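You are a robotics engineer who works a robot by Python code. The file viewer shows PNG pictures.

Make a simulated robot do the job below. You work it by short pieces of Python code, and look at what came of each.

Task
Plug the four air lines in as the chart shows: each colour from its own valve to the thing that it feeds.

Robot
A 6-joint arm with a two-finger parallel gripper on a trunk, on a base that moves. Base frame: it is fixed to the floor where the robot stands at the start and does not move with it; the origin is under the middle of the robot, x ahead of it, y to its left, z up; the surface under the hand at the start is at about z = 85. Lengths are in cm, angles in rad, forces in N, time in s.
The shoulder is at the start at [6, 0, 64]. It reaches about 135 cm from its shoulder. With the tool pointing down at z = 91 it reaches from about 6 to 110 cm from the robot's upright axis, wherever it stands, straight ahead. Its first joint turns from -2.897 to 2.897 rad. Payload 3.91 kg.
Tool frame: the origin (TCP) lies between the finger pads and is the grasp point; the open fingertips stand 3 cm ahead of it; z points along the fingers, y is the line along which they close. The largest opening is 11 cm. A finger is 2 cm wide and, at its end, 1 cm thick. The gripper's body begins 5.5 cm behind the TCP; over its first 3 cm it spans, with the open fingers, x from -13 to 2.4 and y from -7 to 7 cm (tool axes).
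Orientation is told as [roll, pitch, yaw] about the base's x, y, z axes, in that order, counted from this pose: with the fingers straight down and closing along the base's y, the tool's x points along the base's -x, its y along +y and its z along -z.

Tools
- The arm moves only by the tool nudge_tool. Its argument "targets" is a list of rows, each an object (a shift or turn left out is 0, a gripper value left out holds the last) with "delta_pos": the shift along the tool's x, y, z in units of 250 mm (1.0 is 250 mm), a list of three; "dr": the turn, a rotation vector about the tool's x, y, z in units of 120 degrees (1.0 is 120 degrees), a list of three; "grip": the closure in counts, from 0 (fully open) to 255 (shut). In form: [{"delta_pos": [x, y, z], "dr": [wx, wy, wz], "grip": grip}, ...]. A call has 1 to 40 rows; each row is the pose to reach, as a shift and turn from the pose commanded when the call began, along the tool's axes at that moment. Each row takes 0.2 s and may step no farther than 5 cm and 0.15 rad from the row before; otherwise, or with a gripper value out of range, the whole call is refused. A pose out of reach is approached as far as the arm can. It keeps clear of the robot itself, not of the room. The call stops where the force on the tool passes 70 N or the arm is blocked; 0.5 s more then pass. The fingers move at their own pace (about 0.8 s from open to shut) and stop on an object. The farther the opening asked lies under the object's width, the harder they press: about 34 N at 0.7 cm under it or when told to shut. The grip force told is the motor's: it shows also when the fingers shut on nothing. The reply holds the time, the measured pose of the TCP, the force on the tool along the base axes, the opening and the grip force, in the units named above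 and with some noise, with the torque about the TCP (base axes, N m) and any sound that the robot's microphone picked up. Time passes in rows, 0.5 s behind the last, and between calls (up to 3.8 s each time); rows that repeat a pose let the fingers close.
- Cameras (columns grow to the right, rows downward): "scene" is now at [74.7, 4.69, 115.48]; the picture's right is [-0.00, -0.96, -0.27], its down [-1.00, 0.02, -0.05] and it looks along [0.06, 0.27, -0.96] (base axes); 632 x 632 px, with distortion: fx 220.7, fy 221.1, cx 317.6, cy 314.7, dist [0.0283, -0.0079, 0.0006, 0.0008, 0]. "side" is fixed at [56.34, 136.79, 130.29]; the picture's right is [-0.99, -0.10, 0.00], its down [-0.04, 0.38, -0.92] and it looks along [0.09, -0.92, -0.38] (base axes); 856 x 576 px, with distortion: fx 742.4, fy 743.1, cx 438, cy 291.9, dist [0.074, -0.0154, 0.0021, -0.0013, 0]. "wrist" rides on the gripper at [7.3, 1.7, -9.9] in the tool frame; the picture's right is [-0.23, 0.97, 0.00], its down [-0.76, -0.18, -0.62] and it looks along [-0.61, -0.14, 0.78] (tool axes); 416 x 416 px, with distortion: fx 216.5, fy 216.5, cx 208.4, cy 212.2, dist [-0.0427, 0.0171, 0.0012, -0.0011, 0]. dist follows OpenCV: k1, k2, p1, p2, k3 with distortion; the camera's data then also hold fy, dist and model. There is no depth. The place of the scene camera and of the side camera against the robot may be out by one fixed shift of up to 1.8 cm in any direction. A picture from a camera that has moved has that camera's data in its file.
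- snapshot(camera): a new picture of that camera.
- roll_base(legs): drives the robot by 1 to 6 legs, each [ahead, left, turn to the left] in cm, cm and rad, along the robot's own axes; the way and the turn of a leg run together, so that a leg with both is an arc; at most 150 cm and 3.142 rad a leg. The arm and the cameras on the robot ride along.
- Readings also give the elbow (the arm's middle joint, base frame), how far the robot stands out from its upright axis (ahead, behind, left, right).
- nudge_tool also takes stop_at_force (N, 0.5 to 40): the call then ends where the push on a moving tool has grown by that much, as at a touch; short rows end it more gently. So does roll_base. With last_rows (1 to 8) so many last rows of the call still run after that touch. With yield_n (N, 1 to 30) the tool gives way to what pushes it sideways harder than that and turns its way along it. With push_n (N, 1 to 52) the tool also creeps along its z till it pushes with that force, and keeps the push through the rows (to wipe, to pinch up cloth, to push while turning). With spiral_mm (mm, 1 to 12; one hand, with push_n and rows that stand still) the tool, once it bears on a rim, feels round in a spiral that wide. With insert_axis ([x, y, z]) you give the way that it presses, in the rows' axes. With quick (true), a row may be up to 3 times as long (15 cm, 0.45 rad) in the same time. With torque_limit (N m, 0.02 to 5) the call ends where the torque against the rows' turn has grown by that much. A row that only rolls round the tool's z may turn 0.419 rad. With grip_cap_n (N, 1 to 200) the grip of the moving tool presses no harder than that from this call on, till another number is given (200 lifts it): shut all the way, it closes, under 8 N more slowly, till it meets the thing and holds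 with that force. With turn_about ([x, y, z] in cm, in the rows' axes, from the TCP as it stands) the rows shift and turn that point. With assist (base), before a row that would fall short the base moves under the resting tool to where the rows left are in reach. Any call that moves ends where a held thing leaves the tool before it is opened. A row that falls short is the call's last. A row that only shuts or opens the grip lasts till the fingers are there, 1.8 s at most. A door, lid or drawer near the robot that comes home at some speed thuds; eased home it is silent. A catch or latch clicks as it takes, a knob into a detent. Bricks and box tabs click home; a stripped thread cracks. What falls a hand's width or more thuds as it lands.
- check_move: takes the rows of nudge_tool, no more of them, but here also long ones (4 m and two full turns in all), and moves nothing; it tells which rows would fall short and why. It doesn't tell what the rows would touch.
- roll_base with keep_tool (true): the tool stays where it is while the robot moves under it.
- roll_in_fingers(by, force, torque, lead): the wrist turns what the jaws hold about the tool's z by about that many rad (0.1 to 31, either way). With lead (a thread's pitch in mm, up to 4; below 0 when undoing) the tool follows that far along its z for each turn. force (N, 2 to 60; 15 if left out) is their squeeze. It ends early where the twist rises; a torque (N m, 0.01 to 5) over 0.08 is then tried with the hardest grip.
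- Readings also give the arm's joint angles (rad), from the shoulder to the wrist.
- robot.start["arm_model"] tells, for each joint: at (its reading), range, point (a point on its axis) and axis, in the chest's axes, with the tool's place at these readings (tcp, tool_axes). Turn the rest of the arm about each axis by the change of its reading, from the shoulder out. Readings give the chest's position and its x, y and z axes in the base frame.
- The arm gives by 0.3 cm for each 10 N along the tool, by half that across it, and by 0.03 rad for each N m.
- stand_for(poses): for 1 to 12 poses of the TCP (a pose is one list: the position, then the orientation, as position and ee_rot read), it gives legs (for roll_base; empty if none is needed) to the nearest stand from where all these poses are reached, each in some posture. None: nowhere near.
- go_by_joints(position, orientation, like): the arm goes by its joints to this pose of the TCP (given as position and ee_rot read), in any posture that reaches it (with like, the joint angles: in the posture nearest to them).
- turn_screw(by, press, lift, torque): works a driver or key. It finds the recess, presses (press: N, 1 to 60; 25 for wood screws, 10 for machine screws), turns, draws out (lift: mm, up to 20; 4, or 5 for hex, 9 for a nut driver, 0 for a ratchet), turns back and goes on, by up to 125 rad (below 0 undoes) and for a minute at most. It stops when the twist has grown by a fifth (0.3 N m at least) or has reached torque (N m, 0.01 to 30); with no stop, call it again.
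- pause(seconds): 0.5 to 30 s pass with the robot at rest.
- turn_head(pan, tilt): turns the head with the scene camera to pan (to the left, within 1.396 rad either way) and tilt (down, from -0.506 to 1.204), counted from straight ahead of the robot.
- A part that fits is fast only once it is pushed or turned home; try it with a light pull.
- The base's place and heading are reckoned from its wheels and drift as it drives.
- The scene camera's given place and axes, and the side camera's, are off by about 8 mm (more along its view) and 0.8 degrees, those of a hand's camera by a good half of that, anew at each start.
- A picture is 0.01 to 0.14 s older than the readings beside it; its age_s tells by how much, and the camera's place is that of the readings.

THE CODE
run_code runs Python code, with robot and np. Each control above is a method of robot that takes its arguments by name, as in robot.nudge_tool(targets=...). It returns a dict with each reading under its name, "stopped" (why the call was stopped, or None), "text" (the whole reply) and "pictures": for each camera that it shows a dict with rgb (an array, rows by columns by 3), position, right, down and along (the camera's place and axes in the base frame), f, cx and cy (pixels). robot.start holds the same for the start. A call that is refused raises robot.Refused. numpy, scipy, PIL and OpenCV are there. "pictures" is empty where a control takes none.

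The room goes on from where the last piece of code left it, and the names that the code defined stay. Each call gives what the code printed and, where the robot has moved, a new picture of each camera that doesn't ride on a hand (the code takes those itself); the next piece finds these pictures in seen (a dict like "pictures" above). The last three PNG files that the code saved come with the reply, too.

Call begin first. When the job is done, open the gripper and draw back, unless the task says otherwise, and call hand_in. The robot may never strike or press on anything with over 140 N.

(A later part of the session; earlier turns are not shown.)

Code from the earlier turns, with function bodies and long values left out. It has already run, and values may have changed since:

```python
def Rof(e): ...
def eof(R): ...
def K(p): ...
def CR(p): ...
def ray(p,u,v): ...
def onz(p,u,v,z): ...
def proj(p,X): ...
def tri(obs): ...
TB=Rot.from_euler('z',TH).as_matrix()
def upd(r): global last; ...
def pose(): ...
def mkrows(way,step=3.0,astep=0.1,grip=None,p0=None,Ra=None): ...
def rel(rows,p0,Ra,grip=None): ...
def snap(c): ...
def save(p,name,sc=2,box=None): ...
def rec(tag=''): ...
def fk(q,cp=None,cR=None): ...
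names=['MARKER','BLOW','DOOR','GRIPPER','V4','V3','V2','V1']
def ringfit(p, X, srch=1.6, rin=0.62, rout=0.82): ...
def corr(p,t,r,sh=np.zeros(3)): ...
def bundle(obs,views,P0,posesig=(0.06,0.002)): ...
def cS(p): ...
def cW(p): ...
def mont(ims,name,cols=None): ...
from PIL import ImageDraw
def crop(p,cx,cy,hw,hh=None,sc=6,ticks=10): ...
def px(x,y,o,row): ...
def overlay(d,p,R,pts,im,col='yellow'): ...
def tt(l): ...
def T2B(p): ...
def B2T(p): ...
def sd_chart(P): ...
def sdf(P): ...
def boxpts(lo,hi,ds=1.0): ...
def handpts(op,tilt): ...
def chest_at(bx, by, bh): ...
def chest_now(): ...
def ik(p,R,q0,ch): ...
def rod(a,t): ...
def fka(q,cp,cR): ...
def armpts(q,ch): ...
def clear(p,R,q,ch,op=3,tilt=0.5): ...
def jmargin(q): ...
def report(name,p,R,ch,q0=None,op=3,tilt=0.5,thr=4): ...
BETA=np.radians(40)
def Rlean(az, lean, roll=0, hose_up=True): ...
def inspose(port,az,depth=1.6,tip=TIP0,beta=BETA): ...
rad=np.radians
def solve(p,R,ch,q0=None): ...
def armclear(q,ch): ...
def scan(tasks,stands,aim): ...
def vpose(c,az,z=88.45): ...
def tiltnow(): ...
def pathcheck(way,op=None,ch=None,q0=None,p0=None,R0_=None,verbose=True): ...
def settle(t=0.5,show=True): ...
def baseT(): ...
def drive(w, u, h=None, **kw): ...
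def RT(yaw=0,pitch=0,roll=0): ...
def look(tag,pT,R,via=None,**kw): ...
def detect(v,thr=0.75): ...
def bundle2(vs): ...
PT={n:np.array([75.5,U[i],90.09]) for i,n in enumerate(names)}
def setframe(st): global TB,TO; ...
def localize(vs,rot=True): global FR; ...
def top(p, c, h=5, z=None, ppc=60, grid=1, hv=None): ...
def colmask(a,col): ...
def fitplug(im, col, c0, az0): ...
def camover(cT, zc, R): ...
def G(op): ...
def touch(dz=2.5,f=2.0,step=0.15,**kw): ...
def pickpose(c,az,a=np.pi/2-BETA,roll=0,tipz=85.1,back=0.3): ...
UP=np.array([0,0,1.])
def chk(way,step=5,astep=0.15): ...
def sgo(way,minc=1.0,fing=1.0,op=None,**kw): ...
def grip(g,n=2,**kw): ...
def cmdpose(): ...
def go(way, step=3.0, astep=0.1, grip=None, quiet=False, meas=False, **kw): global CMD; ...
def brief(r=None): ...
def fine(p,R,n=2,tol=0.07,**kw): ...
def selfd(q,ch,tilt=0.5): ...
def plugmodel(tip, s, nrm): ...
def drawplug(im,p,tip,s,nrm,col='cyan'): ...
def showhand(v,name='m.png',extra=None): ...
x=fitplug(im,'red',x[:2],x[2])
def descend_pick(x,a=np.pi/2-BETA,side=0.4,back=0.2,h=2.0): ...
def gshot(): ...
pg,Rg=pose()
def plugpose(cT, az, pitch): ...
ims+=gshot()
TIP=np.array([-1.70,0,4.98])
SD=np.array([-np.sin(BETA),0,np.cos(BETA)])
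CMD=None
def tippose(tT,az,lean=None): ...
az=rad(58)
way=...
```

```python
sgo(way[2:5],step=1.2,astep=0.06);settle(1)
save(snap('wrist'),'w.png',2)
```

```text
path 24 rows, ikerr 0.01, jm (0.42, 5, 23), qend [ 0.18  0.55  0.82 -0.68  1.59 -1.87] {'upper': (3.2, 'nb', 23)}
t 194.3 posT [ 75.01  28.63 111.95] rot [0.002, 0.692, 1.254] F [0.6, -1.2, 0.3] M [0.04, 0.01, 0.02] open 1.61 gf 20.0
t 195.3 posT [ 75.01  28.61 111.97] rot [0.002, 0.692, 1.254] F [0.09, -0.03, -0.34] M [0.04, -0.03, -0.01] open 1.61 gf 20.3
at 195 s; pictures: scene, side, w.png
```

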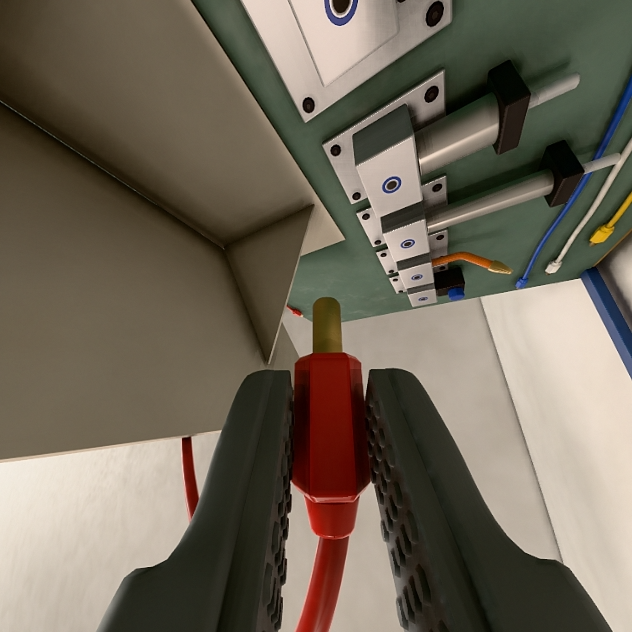

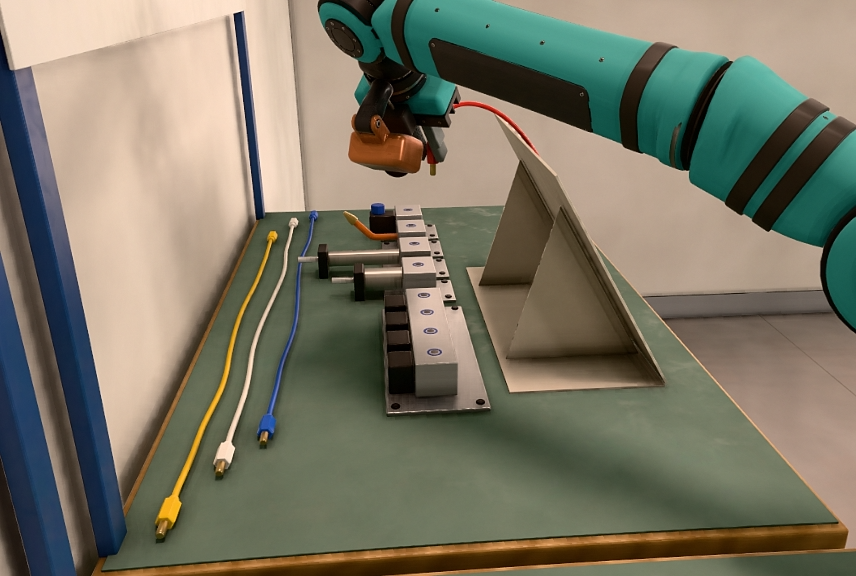

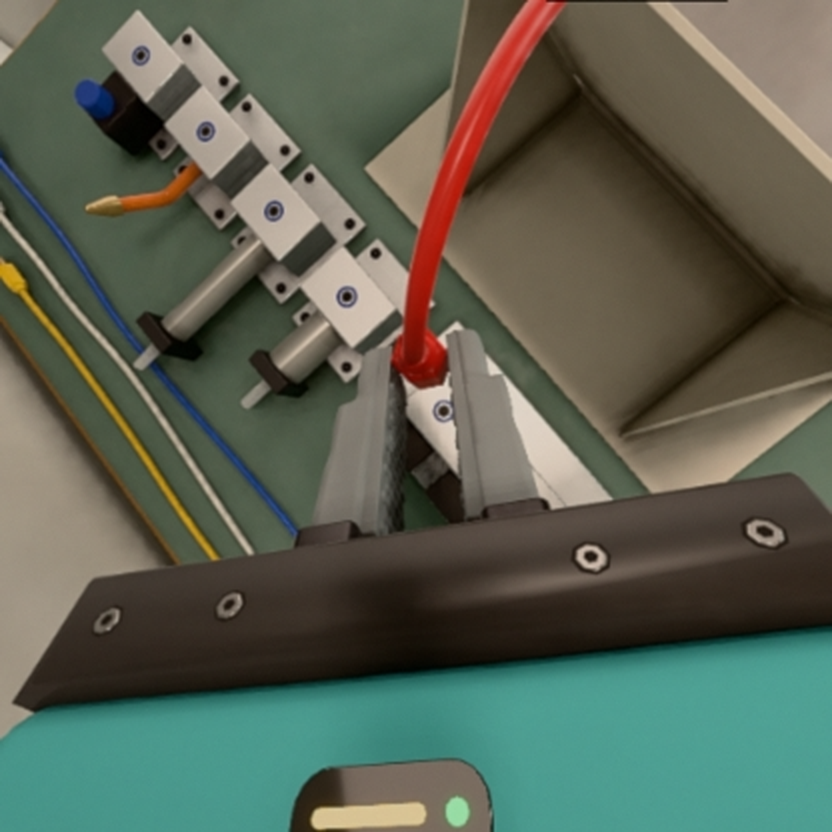

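```python
va=rec('c1');localize([va])
sgo([tippose([75.5,27.2,98],az)],step=1.2,astep=0.06);settle(0.5)
vb=rec('c2');localize([va,vb])
sgo([tippose([75.5,27.2,93],az)],step=0.8,astep=0.06);settle(0.5)
vc=rec('c3');localize([vb,vc]);print([(a[0],names[a[1]]) for a in vc['obs']])
def drawport(im,cam,P,col='yellow'):
    x0,y0,sc=im.info['o'];d=ImageDraw.Draw(im);a=np.linspace(0,2*np.pi,40)
    for r in(0.47,0.92):
        uv=(proj(cam,P+r*np.stack([np.cos(a),np.sin(a),0*a],1))-[x0,y0]+.5)*sc;d.line([tuple(q) for q in uv],fill=col)
def showins(v,port,name='m.png',hw=110,dv=0):
    p,R=v['pos'],Rof(v['rot']);ims=[]
    cam=cS(v['S']);u=proj(cam,p+R@(TIP-1.5*SD))[0];im=crop(cam,u[0],u[1]+dv,hw,190,sc=3,ticks=20);drawplug(im,cam,p+R@TIP,R@SD,R@np.cross(SD,[0,1,0]));drawport(im,cam,T2B(PT[port]));ims.append(im)
    cam=cW(v['W']);u=proj(cam,p+R@(TIP-2.2*SD))[0];im=crop(cam,u[0],u[1],40,57,sc=10,ticks=20);drawplug(im,cam,p+R@TIP,R@SD,R@np.cross(SD,[0,1,0]));drawport(im,cam,T2B(PT[port]));ims.append(im)
    mont(ims,name)
showins(vc,'V4')
```

```text
localize n 7 rms px 0.29 V4 moved [-0.05 -0.09  0.  ] theta 0.2033
path 7 rows, ikerr 0.02, jm (0.44, 5, 0), qend [ 0.17  0.54  1.   -0.69  1.48 -1.72] {'upper': (2.7, 'nb', 6)}
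t 197.4 posT [ 76.54  28.86 103.02] rot [-0.001, 0.7, 1.217] F [-1.3, -0.4, -0.4] M [0.02, -0.01, 0.0] open 1.61 gf 20.0
t 198.0 posT [ 76.54  28.84 103.01] rot [-0.001, 0.7, 1.217] F [-0.3, -0.12, -0.22] M [-0.03, -0.04, -0.02] open 1.61 gf 19.8
localize n 13 rms px 0.47 V4 moved [0.02 0.01 0.  ] theta 0.2019
path 4 rows, ikerr 0.02, jm (0.55, 5, 0), qend [ 0.17  0.53  1.1  -0.7   1.41 -1.66] {'upper': (2.9, 'nb', 0), 'fore': (3.6, 'chart', 3)}
t 200.1 posT [76.49 28.84 97.9 ] rot [0.0, 0.7, 1.217] F [-1.1, -0.3, -0.3] M [0.0, 0.0, -0.01] open 1.61 gf 20.0
t 200.8 posT [76.48 28.84 97.94] rot [-0.001, 0.7, 1.217] F [-0.38, -0.05, 0.07] M [-0.01, 0.04, 0.01] open 1.61 gf 20.0
localize n 10 rms px 0.48 V4 moved [ 0.03 -0.   -0.  ] theta 0.1976
[('S', 'GRIPPER'), ('S', 'V4'), ('W', 'DOOR'), ('W', 'GRIPPER')]
at 201 s; pictures: scene, side, m.png
```

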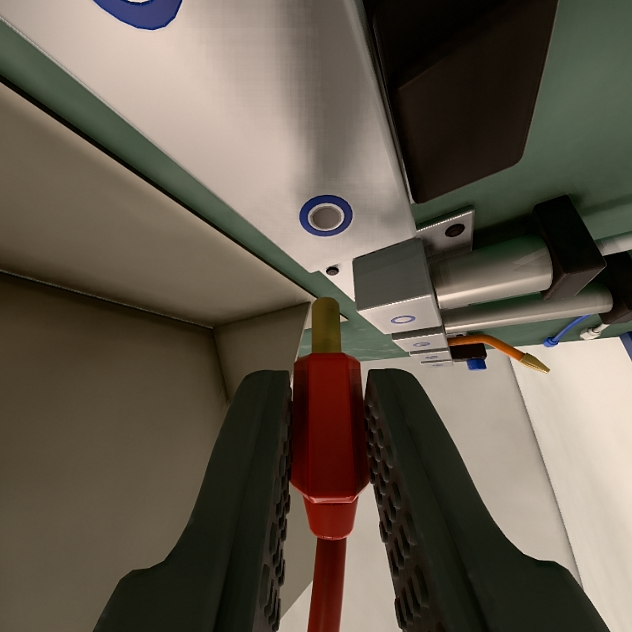

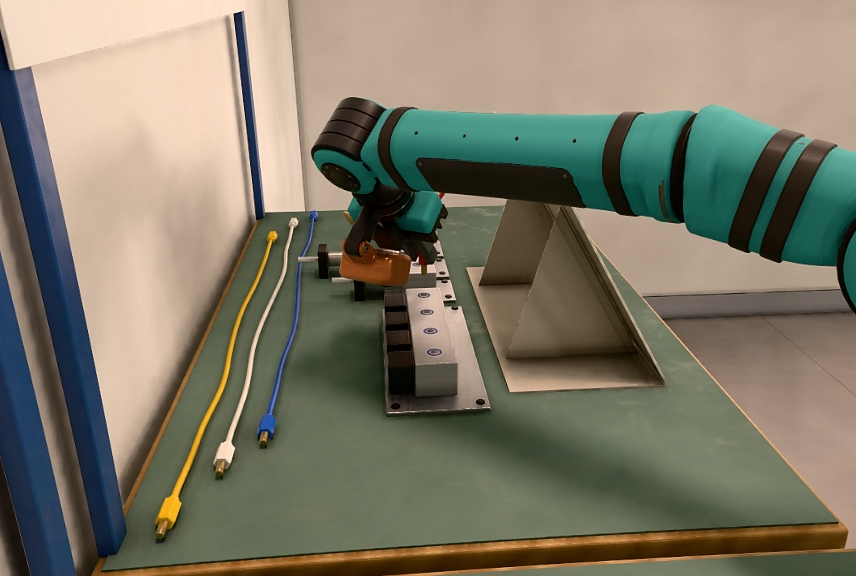

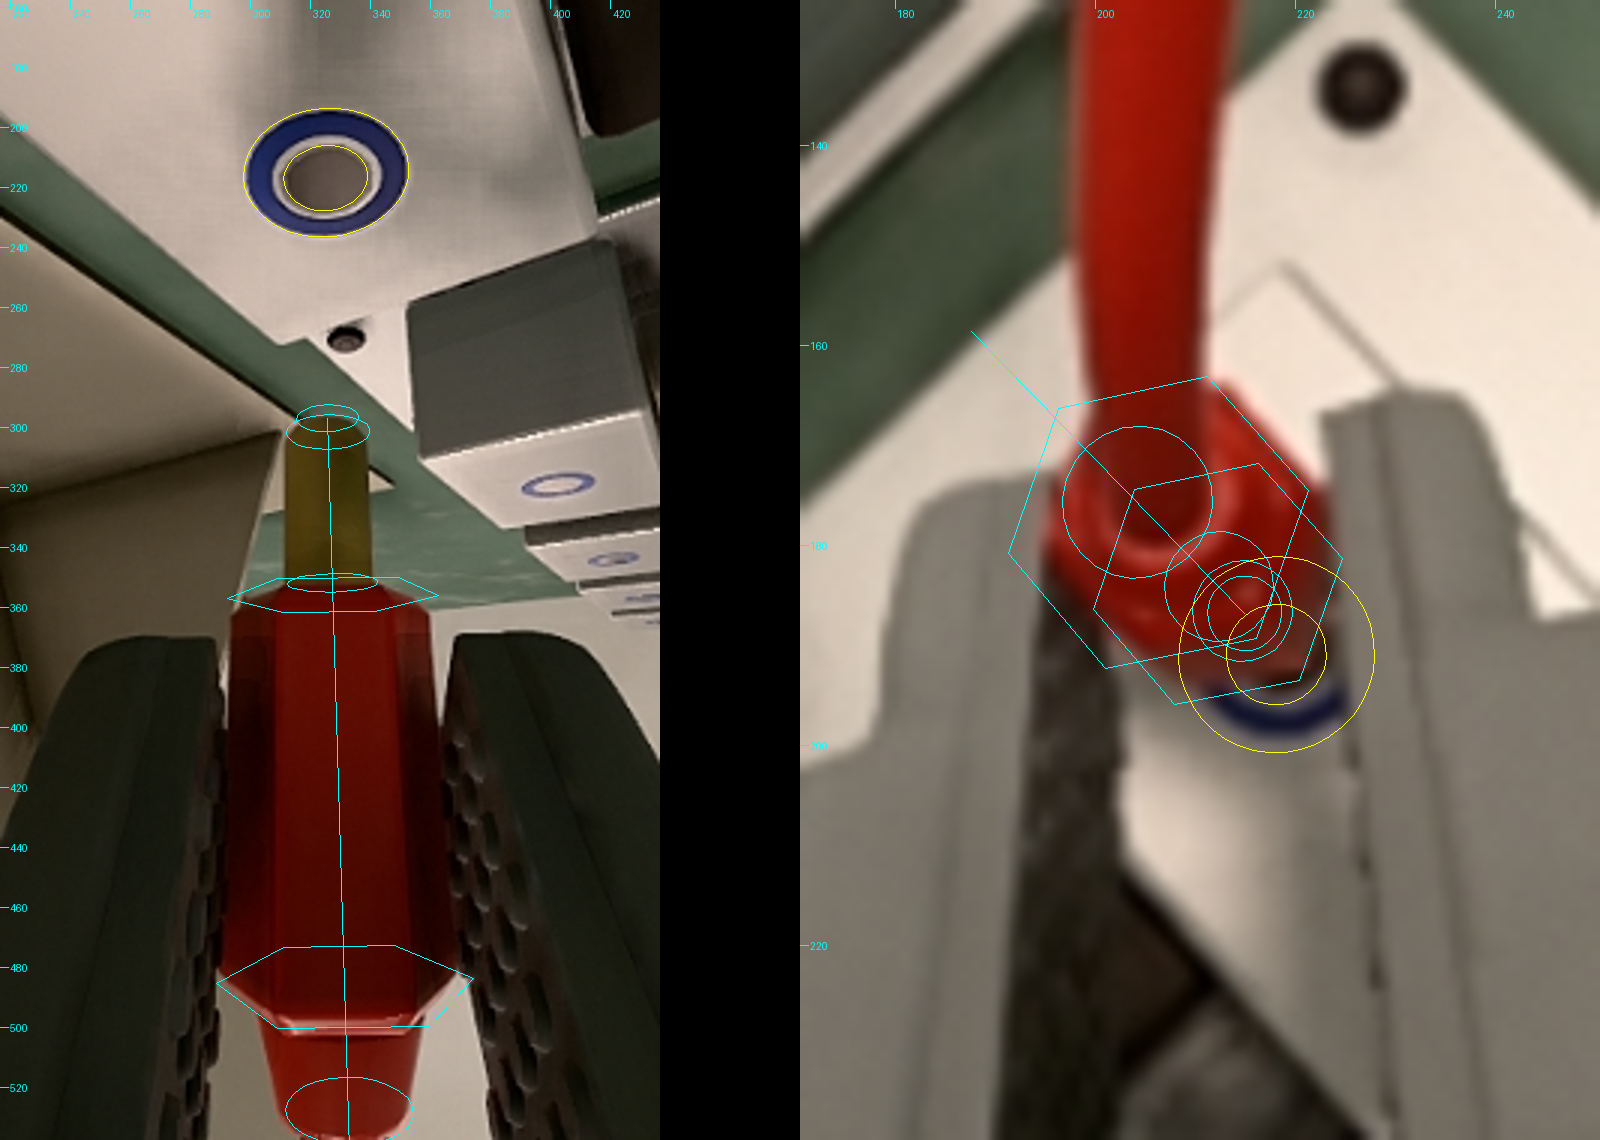

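```python
TIP=TIP-0.08*SD
def tipT(): 
    p,R=pose();return B2T(p+R@TIP)
def align(port,h,az,n=3):
    pt,Rt=tippose(PT[port]+[0,0,h],az)
    go([(pt,Rt)],step=0.5,quiet=True)
    for i in range(n):
        settle(0.5,show=False);e=tipT()-PT[port]-[0,0,h]
        if np.linalg.norm(e[:2])<0.08:break
        p,R=pose();go([(p-TB@e*0.8,R)],meas=True,quiet=True)
    settle(0.5,show=False);print('tip - port',tipT()-PT[port],'axis',TB.T@pose()[1]@SD)
align('V4',0.5,az)
v=rec('c4');r=ringfit(cS(v['S']),T2B(PT['V4']));print(r[1],B2T(r[2])-PT['V4'])
showins(v,'V4')
```

```text
tip - port [-0.01  0.04  0.54] axis [-0.  0. -1.]
0.5832928 [ 0.05  0.12 -0.  ]
at 204 s; pictures: scene, side, m.png
```

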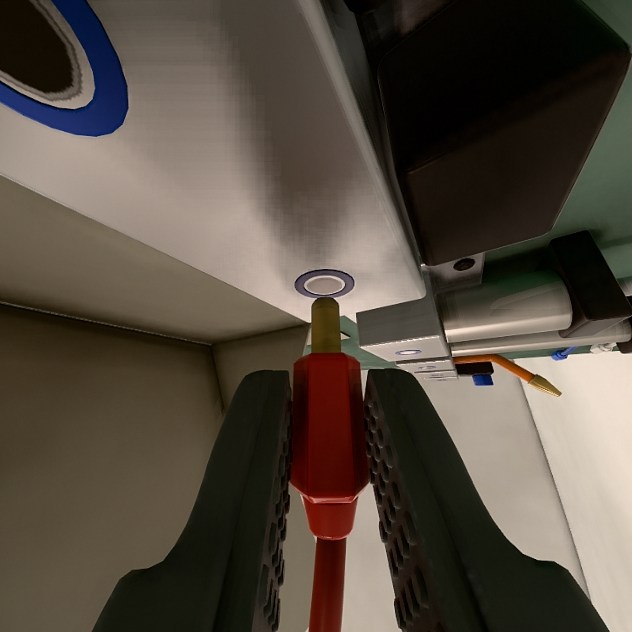

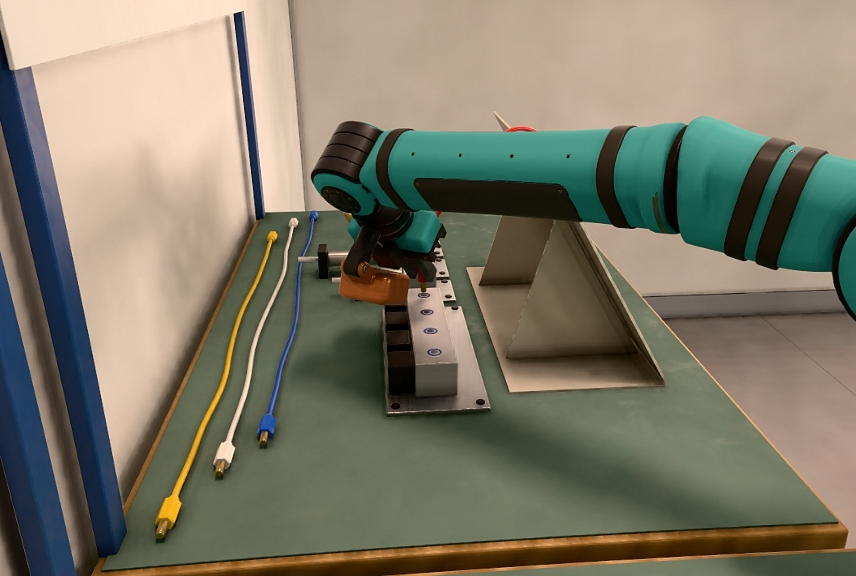

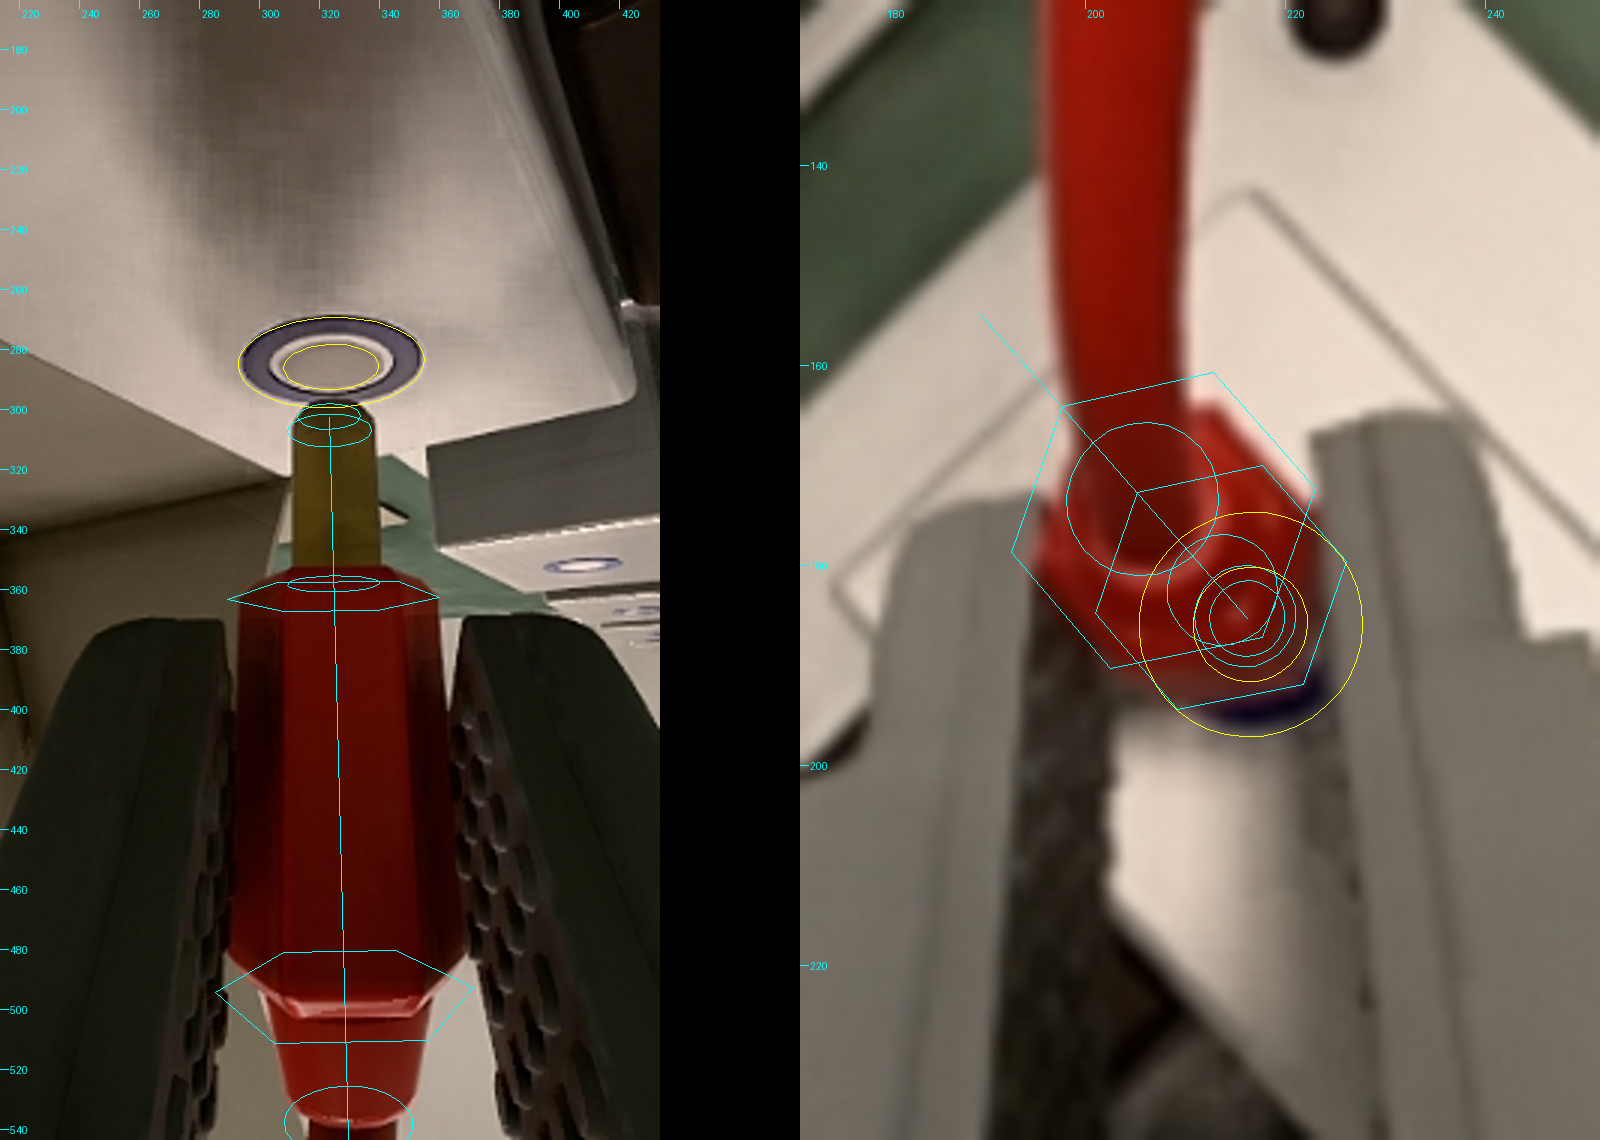

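```python
def down(d,f,step=0.12,**kw):
    p,R=pose();r=go([(p-d*UP,R)],step=step,stop_at_force=f,meas=True,**kw);settle(0.5);print('tip - port',tipT()-PT[PORTNOW]);return r
PORTNOW='V4'
down(1.6,6)
v=rec('c5');showins(v,'V4')
```

```text
t 206.7 posT [76.51 28.83 94.52] rot [-0.005, 0.706, 1.206] F [-0.7, -0.9, -0.7] M [-0.06, -0.01, 0.02] open 1.61 gf 20.1
    ["stopped in row 12: the force on the tool changed by as much as was asked; the commanded pose now lies on the row's line, as far along as the tool got"]
t 207.2 posT [76.47 28.83 94.53] rot [-0.011, 0.7, 1.204] F [0.7, -2.28, -0.42] M [-0.2, -0.11, 0.05] open 1.61 gf 20.2
tip - port [-0.01 -0.02 -0.38]
at 207 s; pictures: scene, side, m.png
```

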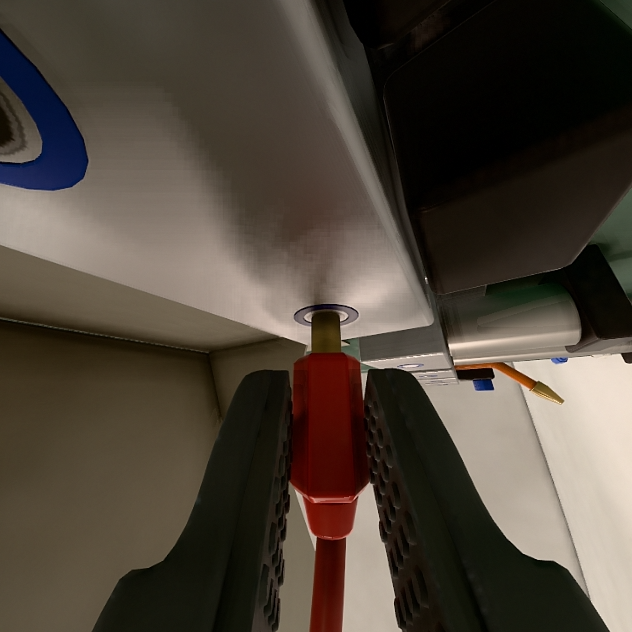

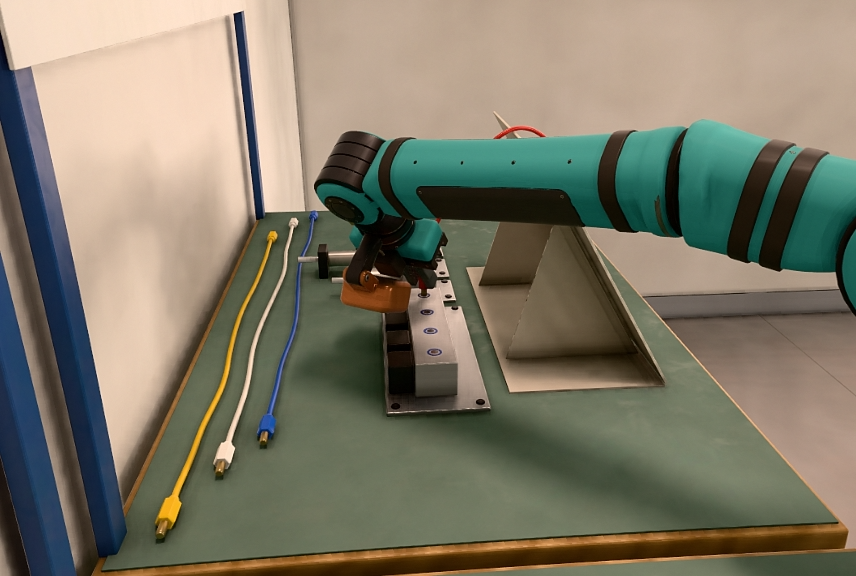

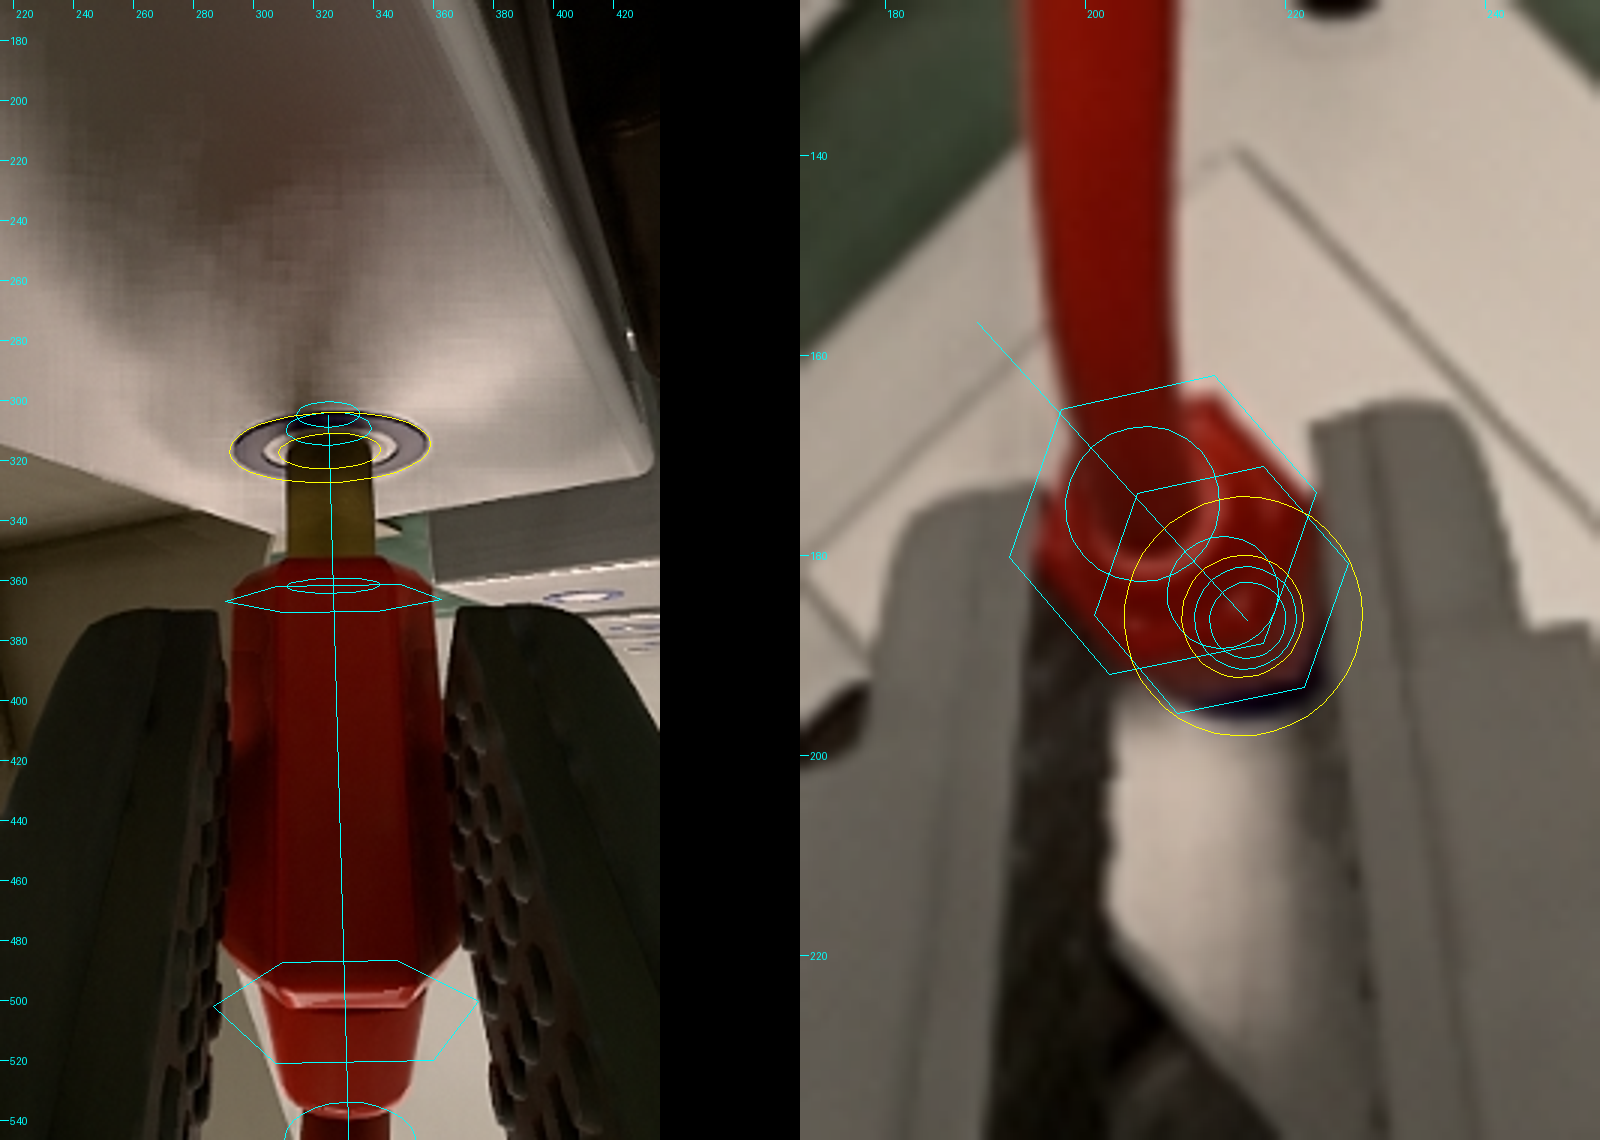

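```python
def shift(dB,**kw):
    # small shift in base axes relative to the commanded pose
    global CMD
    p,R=pose();n=max(1,int(np.ceil(np.linalg.norm(dB)/kw.pop('step',0.1))))
    rows=[{'delta_pos':[float(a) for a in R.T@(np.array(dB)*min(i,n)/n)/25]} for i in range(1,n+4)]
    r=upd(robot.nudge_tool(targets=rows,**kw));CMD=None
    F=np.array(r.get('mean force',r['ft_force']))
    ex=[l for l in r['text'].split('\n') if not any(l.startswith(k) for k in ('t:','position','ee_rot','ft_','opening','grasp_force','joint angles','elbow','robot x','stands out','chest','head pan','mean force','joints allow'))]
    print('tip-port',tipT()-PT[PORTNOW],'F',F,'M',r['ft_torque'],'open',r['opening'],ex)
    return F,r
F,r=shift([0.02,-0.06,0])
for i in range(3):
    F,r=shift([np.clip(0.02*F[0],-.08,.08),np.clip(0.02*F[1],-.08,.08),-0.25],stop_at_force=18)
    if r['stopped'] or F[2]>15:break
v=rec('c6');showins(v,'V4')
```

```text
tip-port [-0.01 -0.01 -0.38] F [-0.45 -3.78  1.97] M [-0.22, 0.01, 0.0] open 1.61 []
tip-port [-0.02 -0.11 -0.6 ] F [-2.48 -0.61  5.  ] M [-0.09, 0.13, -0.03] open 1.61 []
tip-port [-0.12  0.05 -0.95] F [-1.36 -1.25  2.86] M [-0.13, 0.07, -0.01] open 1.61 []
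tip-port [-0.05  0.03 -1.04] F [-0.32 -1.94  6.33] M [-0.22, 0.06, 0.01] open 1.61 []
at 212 s; pictures: scene, side, m.png
```

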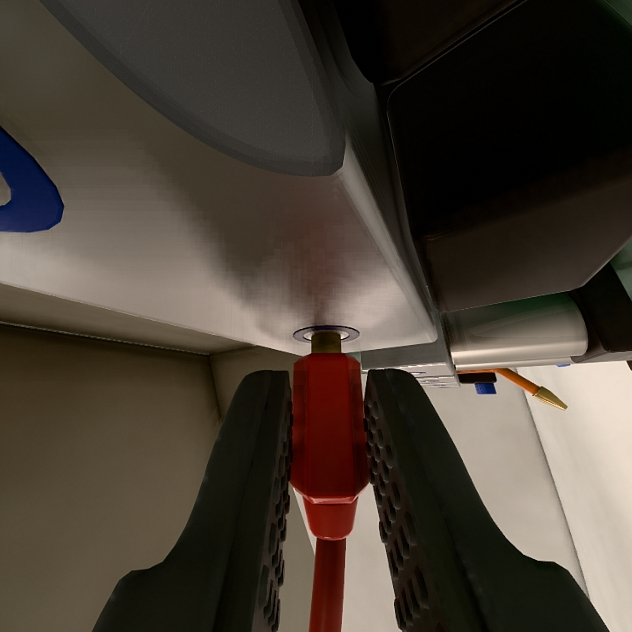

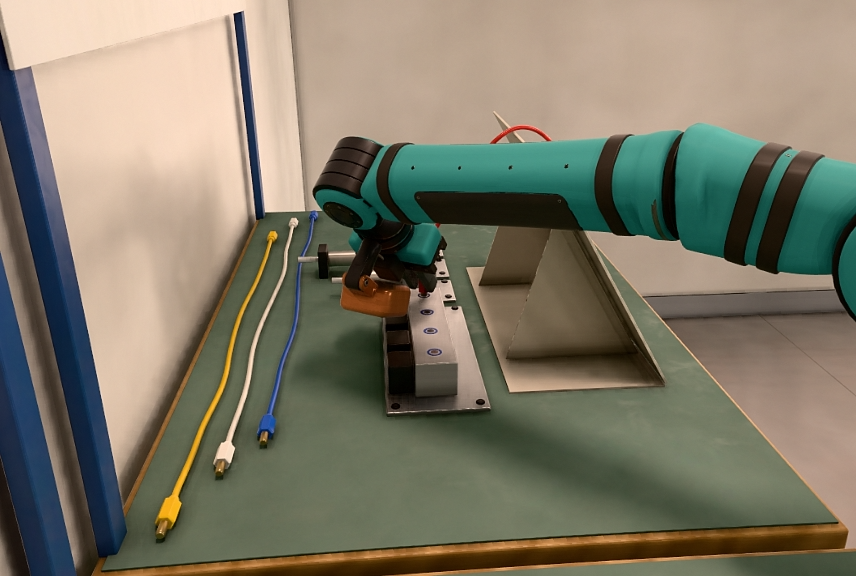

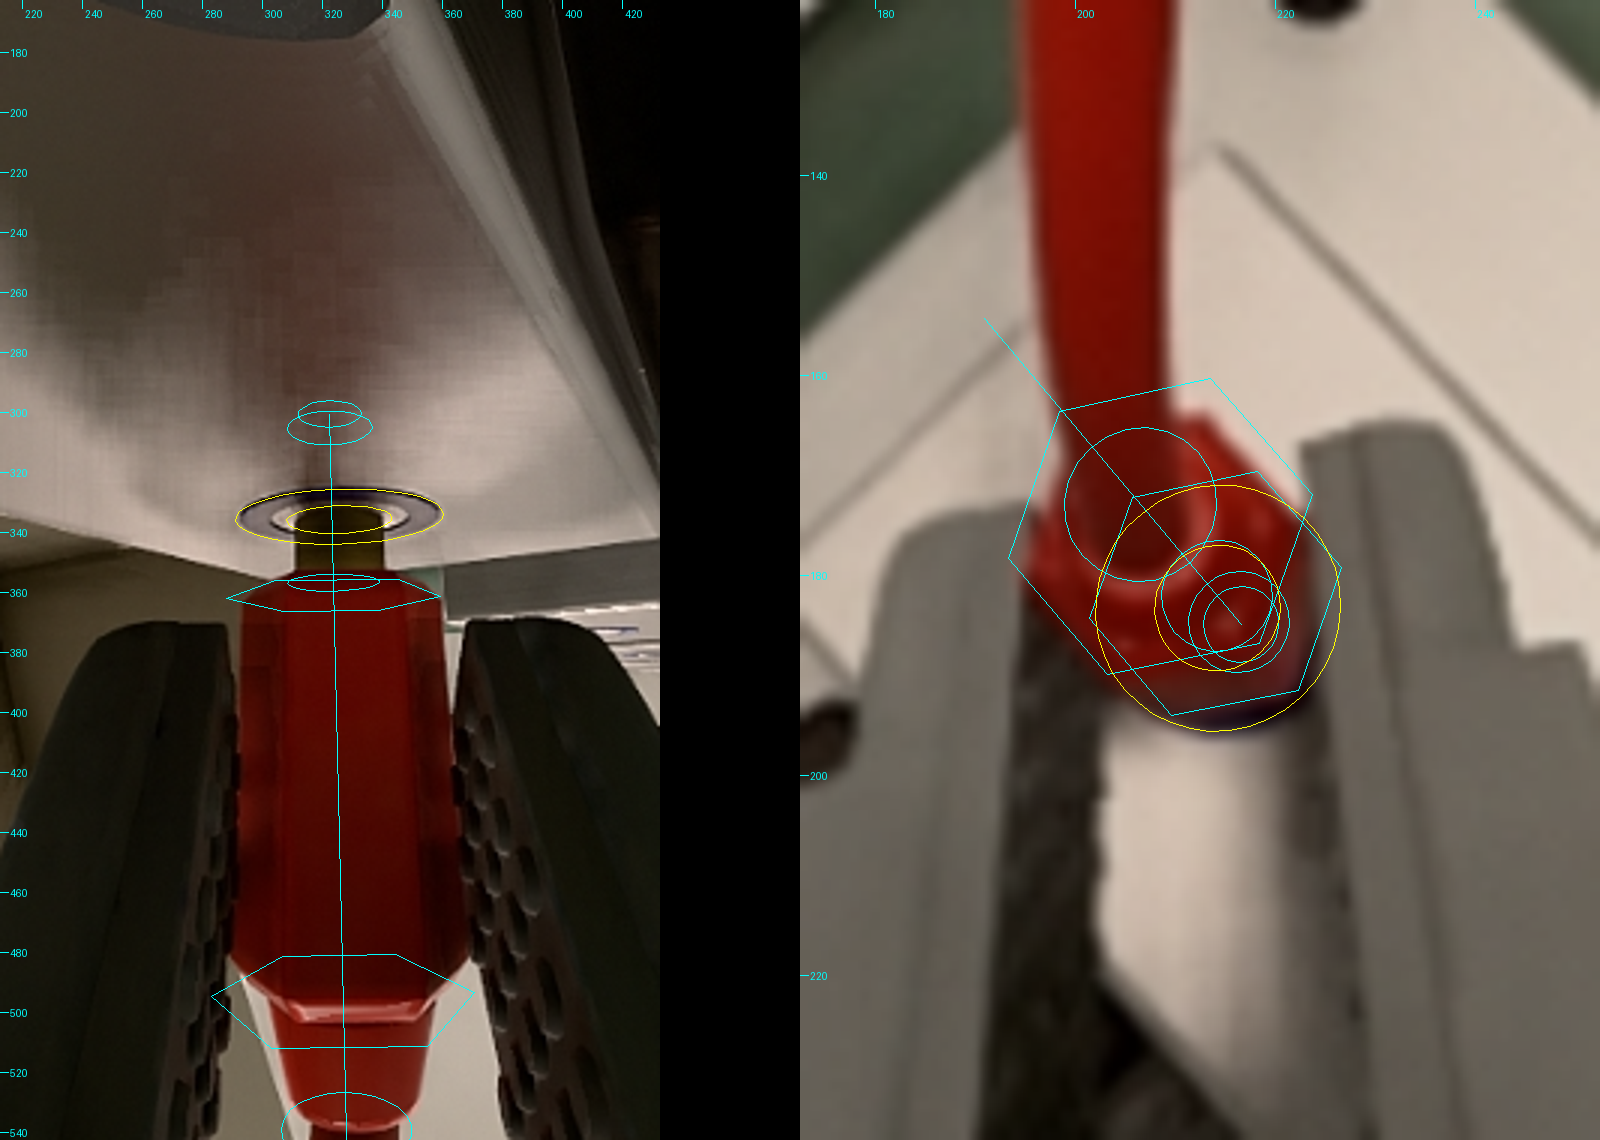

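```python
for i in range(5):
    F,r=shift([np.clip(0.015*F[0],-.06,.06),np.clip(0.015*F[1],-.06,.06),-0.2],stop_at_force=25)
    if r['stopped'] or F[2]>20 or 'sound' in r['text'] or 'click' in r['text']:break
v=rec('c7');showins(v,'V4')
```

```text
tip-port [-0.06  0.04 -1.1 ] F [ 0.1  -0.27  8.45] M [-0.16, 0.01, -0.01] open 1.61 []
tip-port [-0.25  0.01 -1.17] F [ 0.09 -0.01 10.51] M [-0.2, 0.06, -0.02] open 1.61 []
tip-port [-0.12 -0.02 -1.47] F [-0.56 -0.33 11.11] M [-0.15, 0.09, 0.0] open 1.61 []
tip-port [-0.09  0.01 -1.64] F [-0.15  0.08 10.07] M [-0.18, 0.07, -0.03] open 1.61 ['heard: snap']
tip-port [-0.09  0.01 -1.66] F [ 0.39 -0.81 15.4 ] M [-0.25, 0.11, 0.0] open 1.61 []
at 219 s; pictures: scene, side, m.png
```

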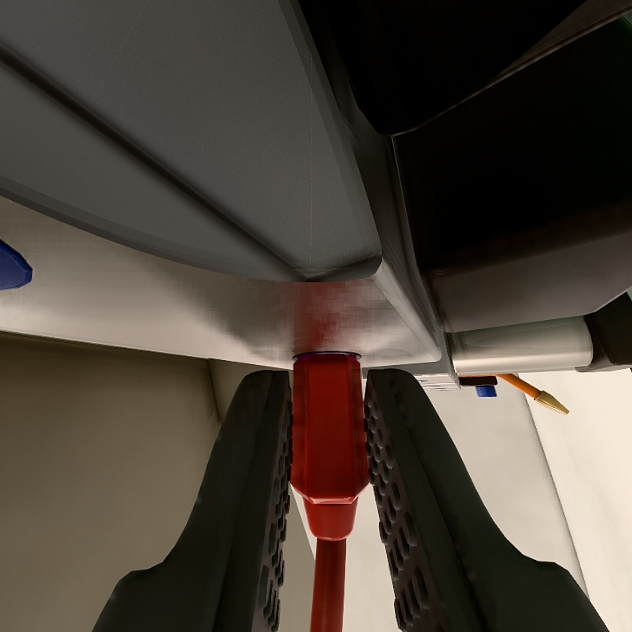

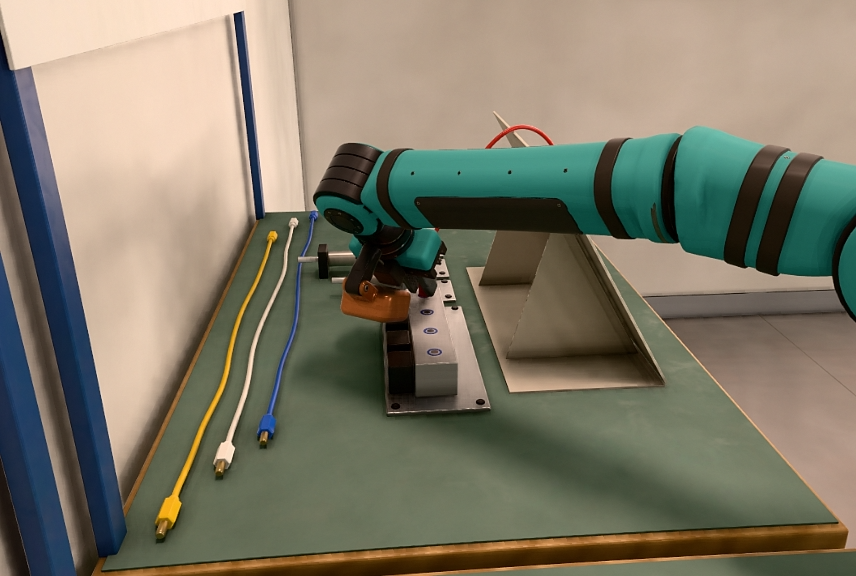

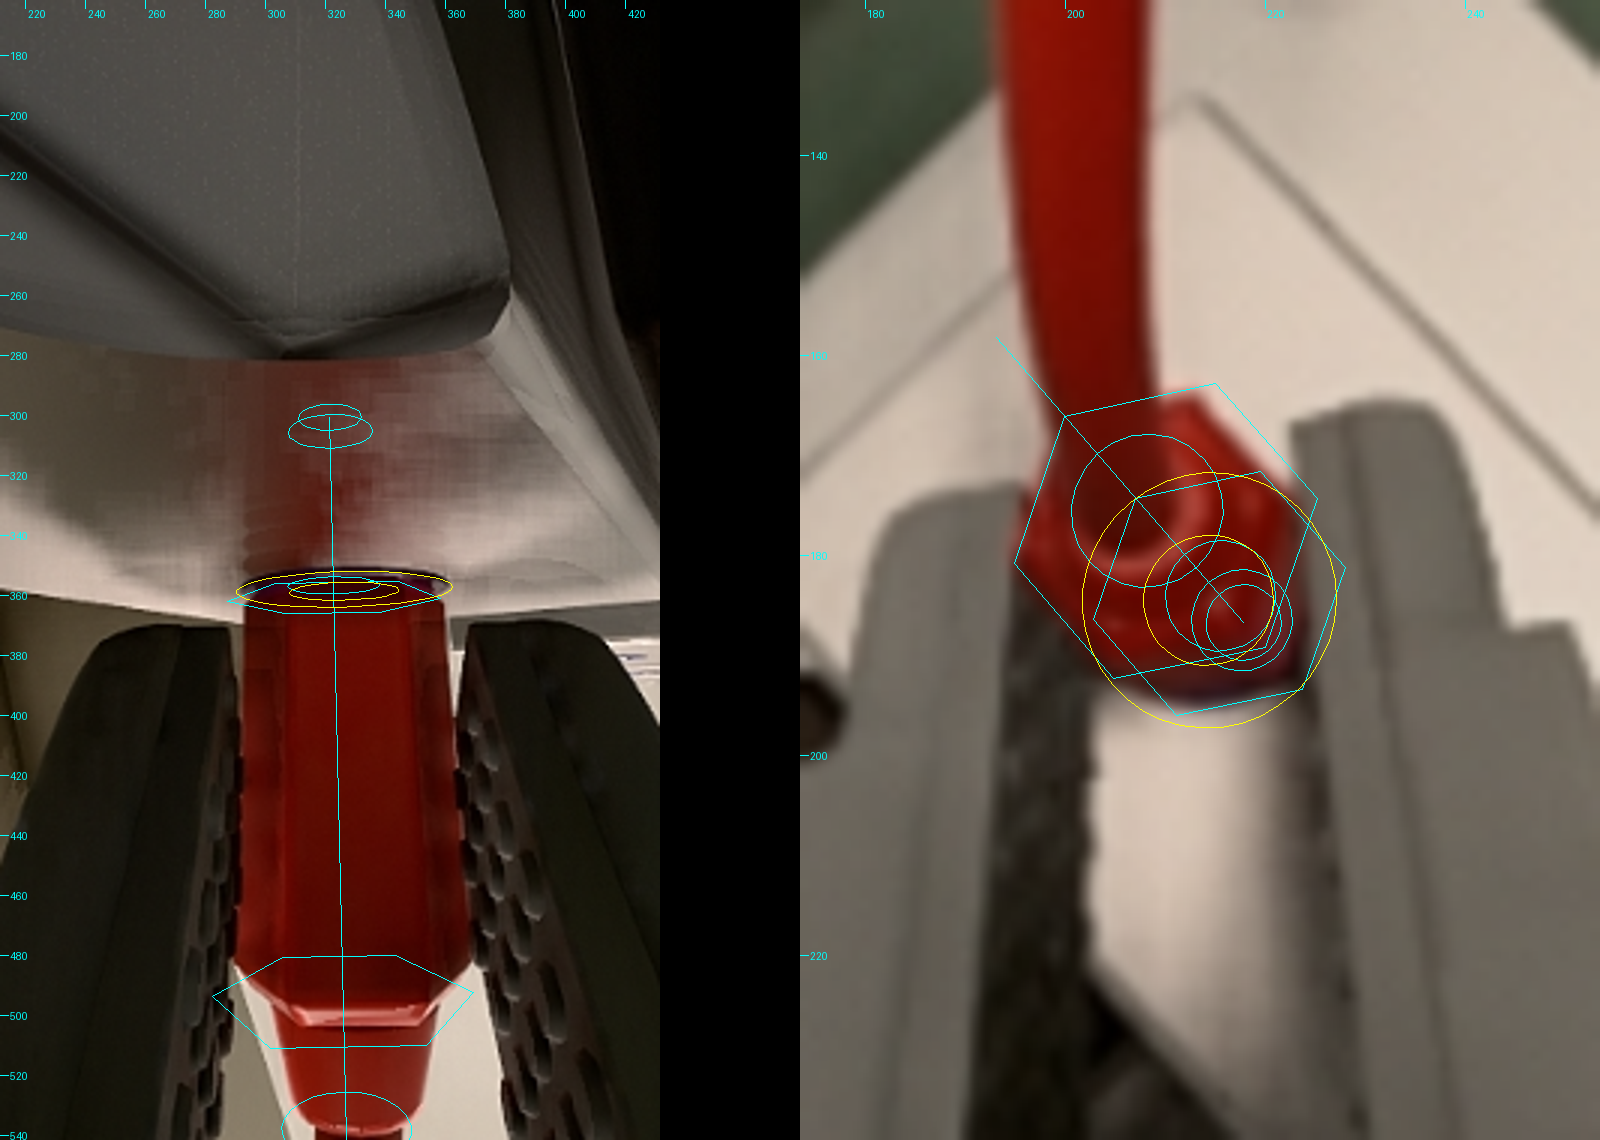

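```python
def pulltest(F):
    F,r=shift([0,0,max(0.05,F[2]/30)])
    for i in range(5):
        F,r=shift([0,0,0.1])
        if F[2]<-5:break
    ok=F[2]<-4.5
    F,r=shift([0,0,F[2]/35])
    return ok
print('holds',pulltest(F))
grip(G(3.4))
p,R=pose()
way=[(p-1.5*R[:,2]+1.0*UP,R),(p-5*R[:,2]+3*UP,R)]
sgo(way,fing=-0.5,minc=0.3,step=0.7);settle()
```

```text
tip-port [-0.1   0.01 -1.65] F [-1.26  0.91  5.03] M [-0.07, 0.09, -0.06] open 1.61 []
tip-port [-0.1   0.01 -1.65] F [-0.79  1.24  2.69] M [-0.05, 0.05, -0.05] open 1.61 []
tip-port [-0.1   0.01 -1.65] F [-0.36  0.15 -0.24] M [-0.02, 0.01, -0.02] open 1.61 []
tip-port [-0.1   0.02 -1.65] F [-0.16  0.37 -3.43] M [0.05, 0.0, 0.0] open 1.61 []
tip-port [-0.09  0.02 -1.65] F [-0.49  0.91 -7.45] M [0.15, -0.06, -0.01] open 1.61 []
tip-port [-0.09  0.01 -1.65] F [ 0.44  0.64 -2.69] M [0.01, -0.05, 0.0] open 1.61 []
holds True
t 226.9 posT [76.43 28.83 93.31] rot [-0.002, 0.696, 1.208] F [-0.03, -0.19, -0.59] M [-0.01, -0.02, -0.02] open 3.43 gf 0.0
path 6 rows, ikerr 0.02, jm (0.55, 5, 5), qend [ 0.13  0.52  1.08 -0.69  1.46 -1.65] {'finger': (1.2, 'valves', 0), 'head': (1.8, 'valves', 0), 'upper': (2.8, 'nb', 5), 'fore': (3.3, 'chart', 0)}
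t 229.8 posT [ 78.11  31.54 100.15] rot [-0.002, 0.696, 1.208] F [-0.6, 0.2, 0.9] M [0.03, 0.02, 0.0] open 3.43 gf 0.0
t 230.3 posT [ 78.1   31.54 100.13] rot [-0.001, 0.696, 1.207] F [0.0, -0.06, 0.52] M [-0.02, 0.02, -0.05] open 3.43 gf 0.1
at 230 s; pictures: scene, side
```

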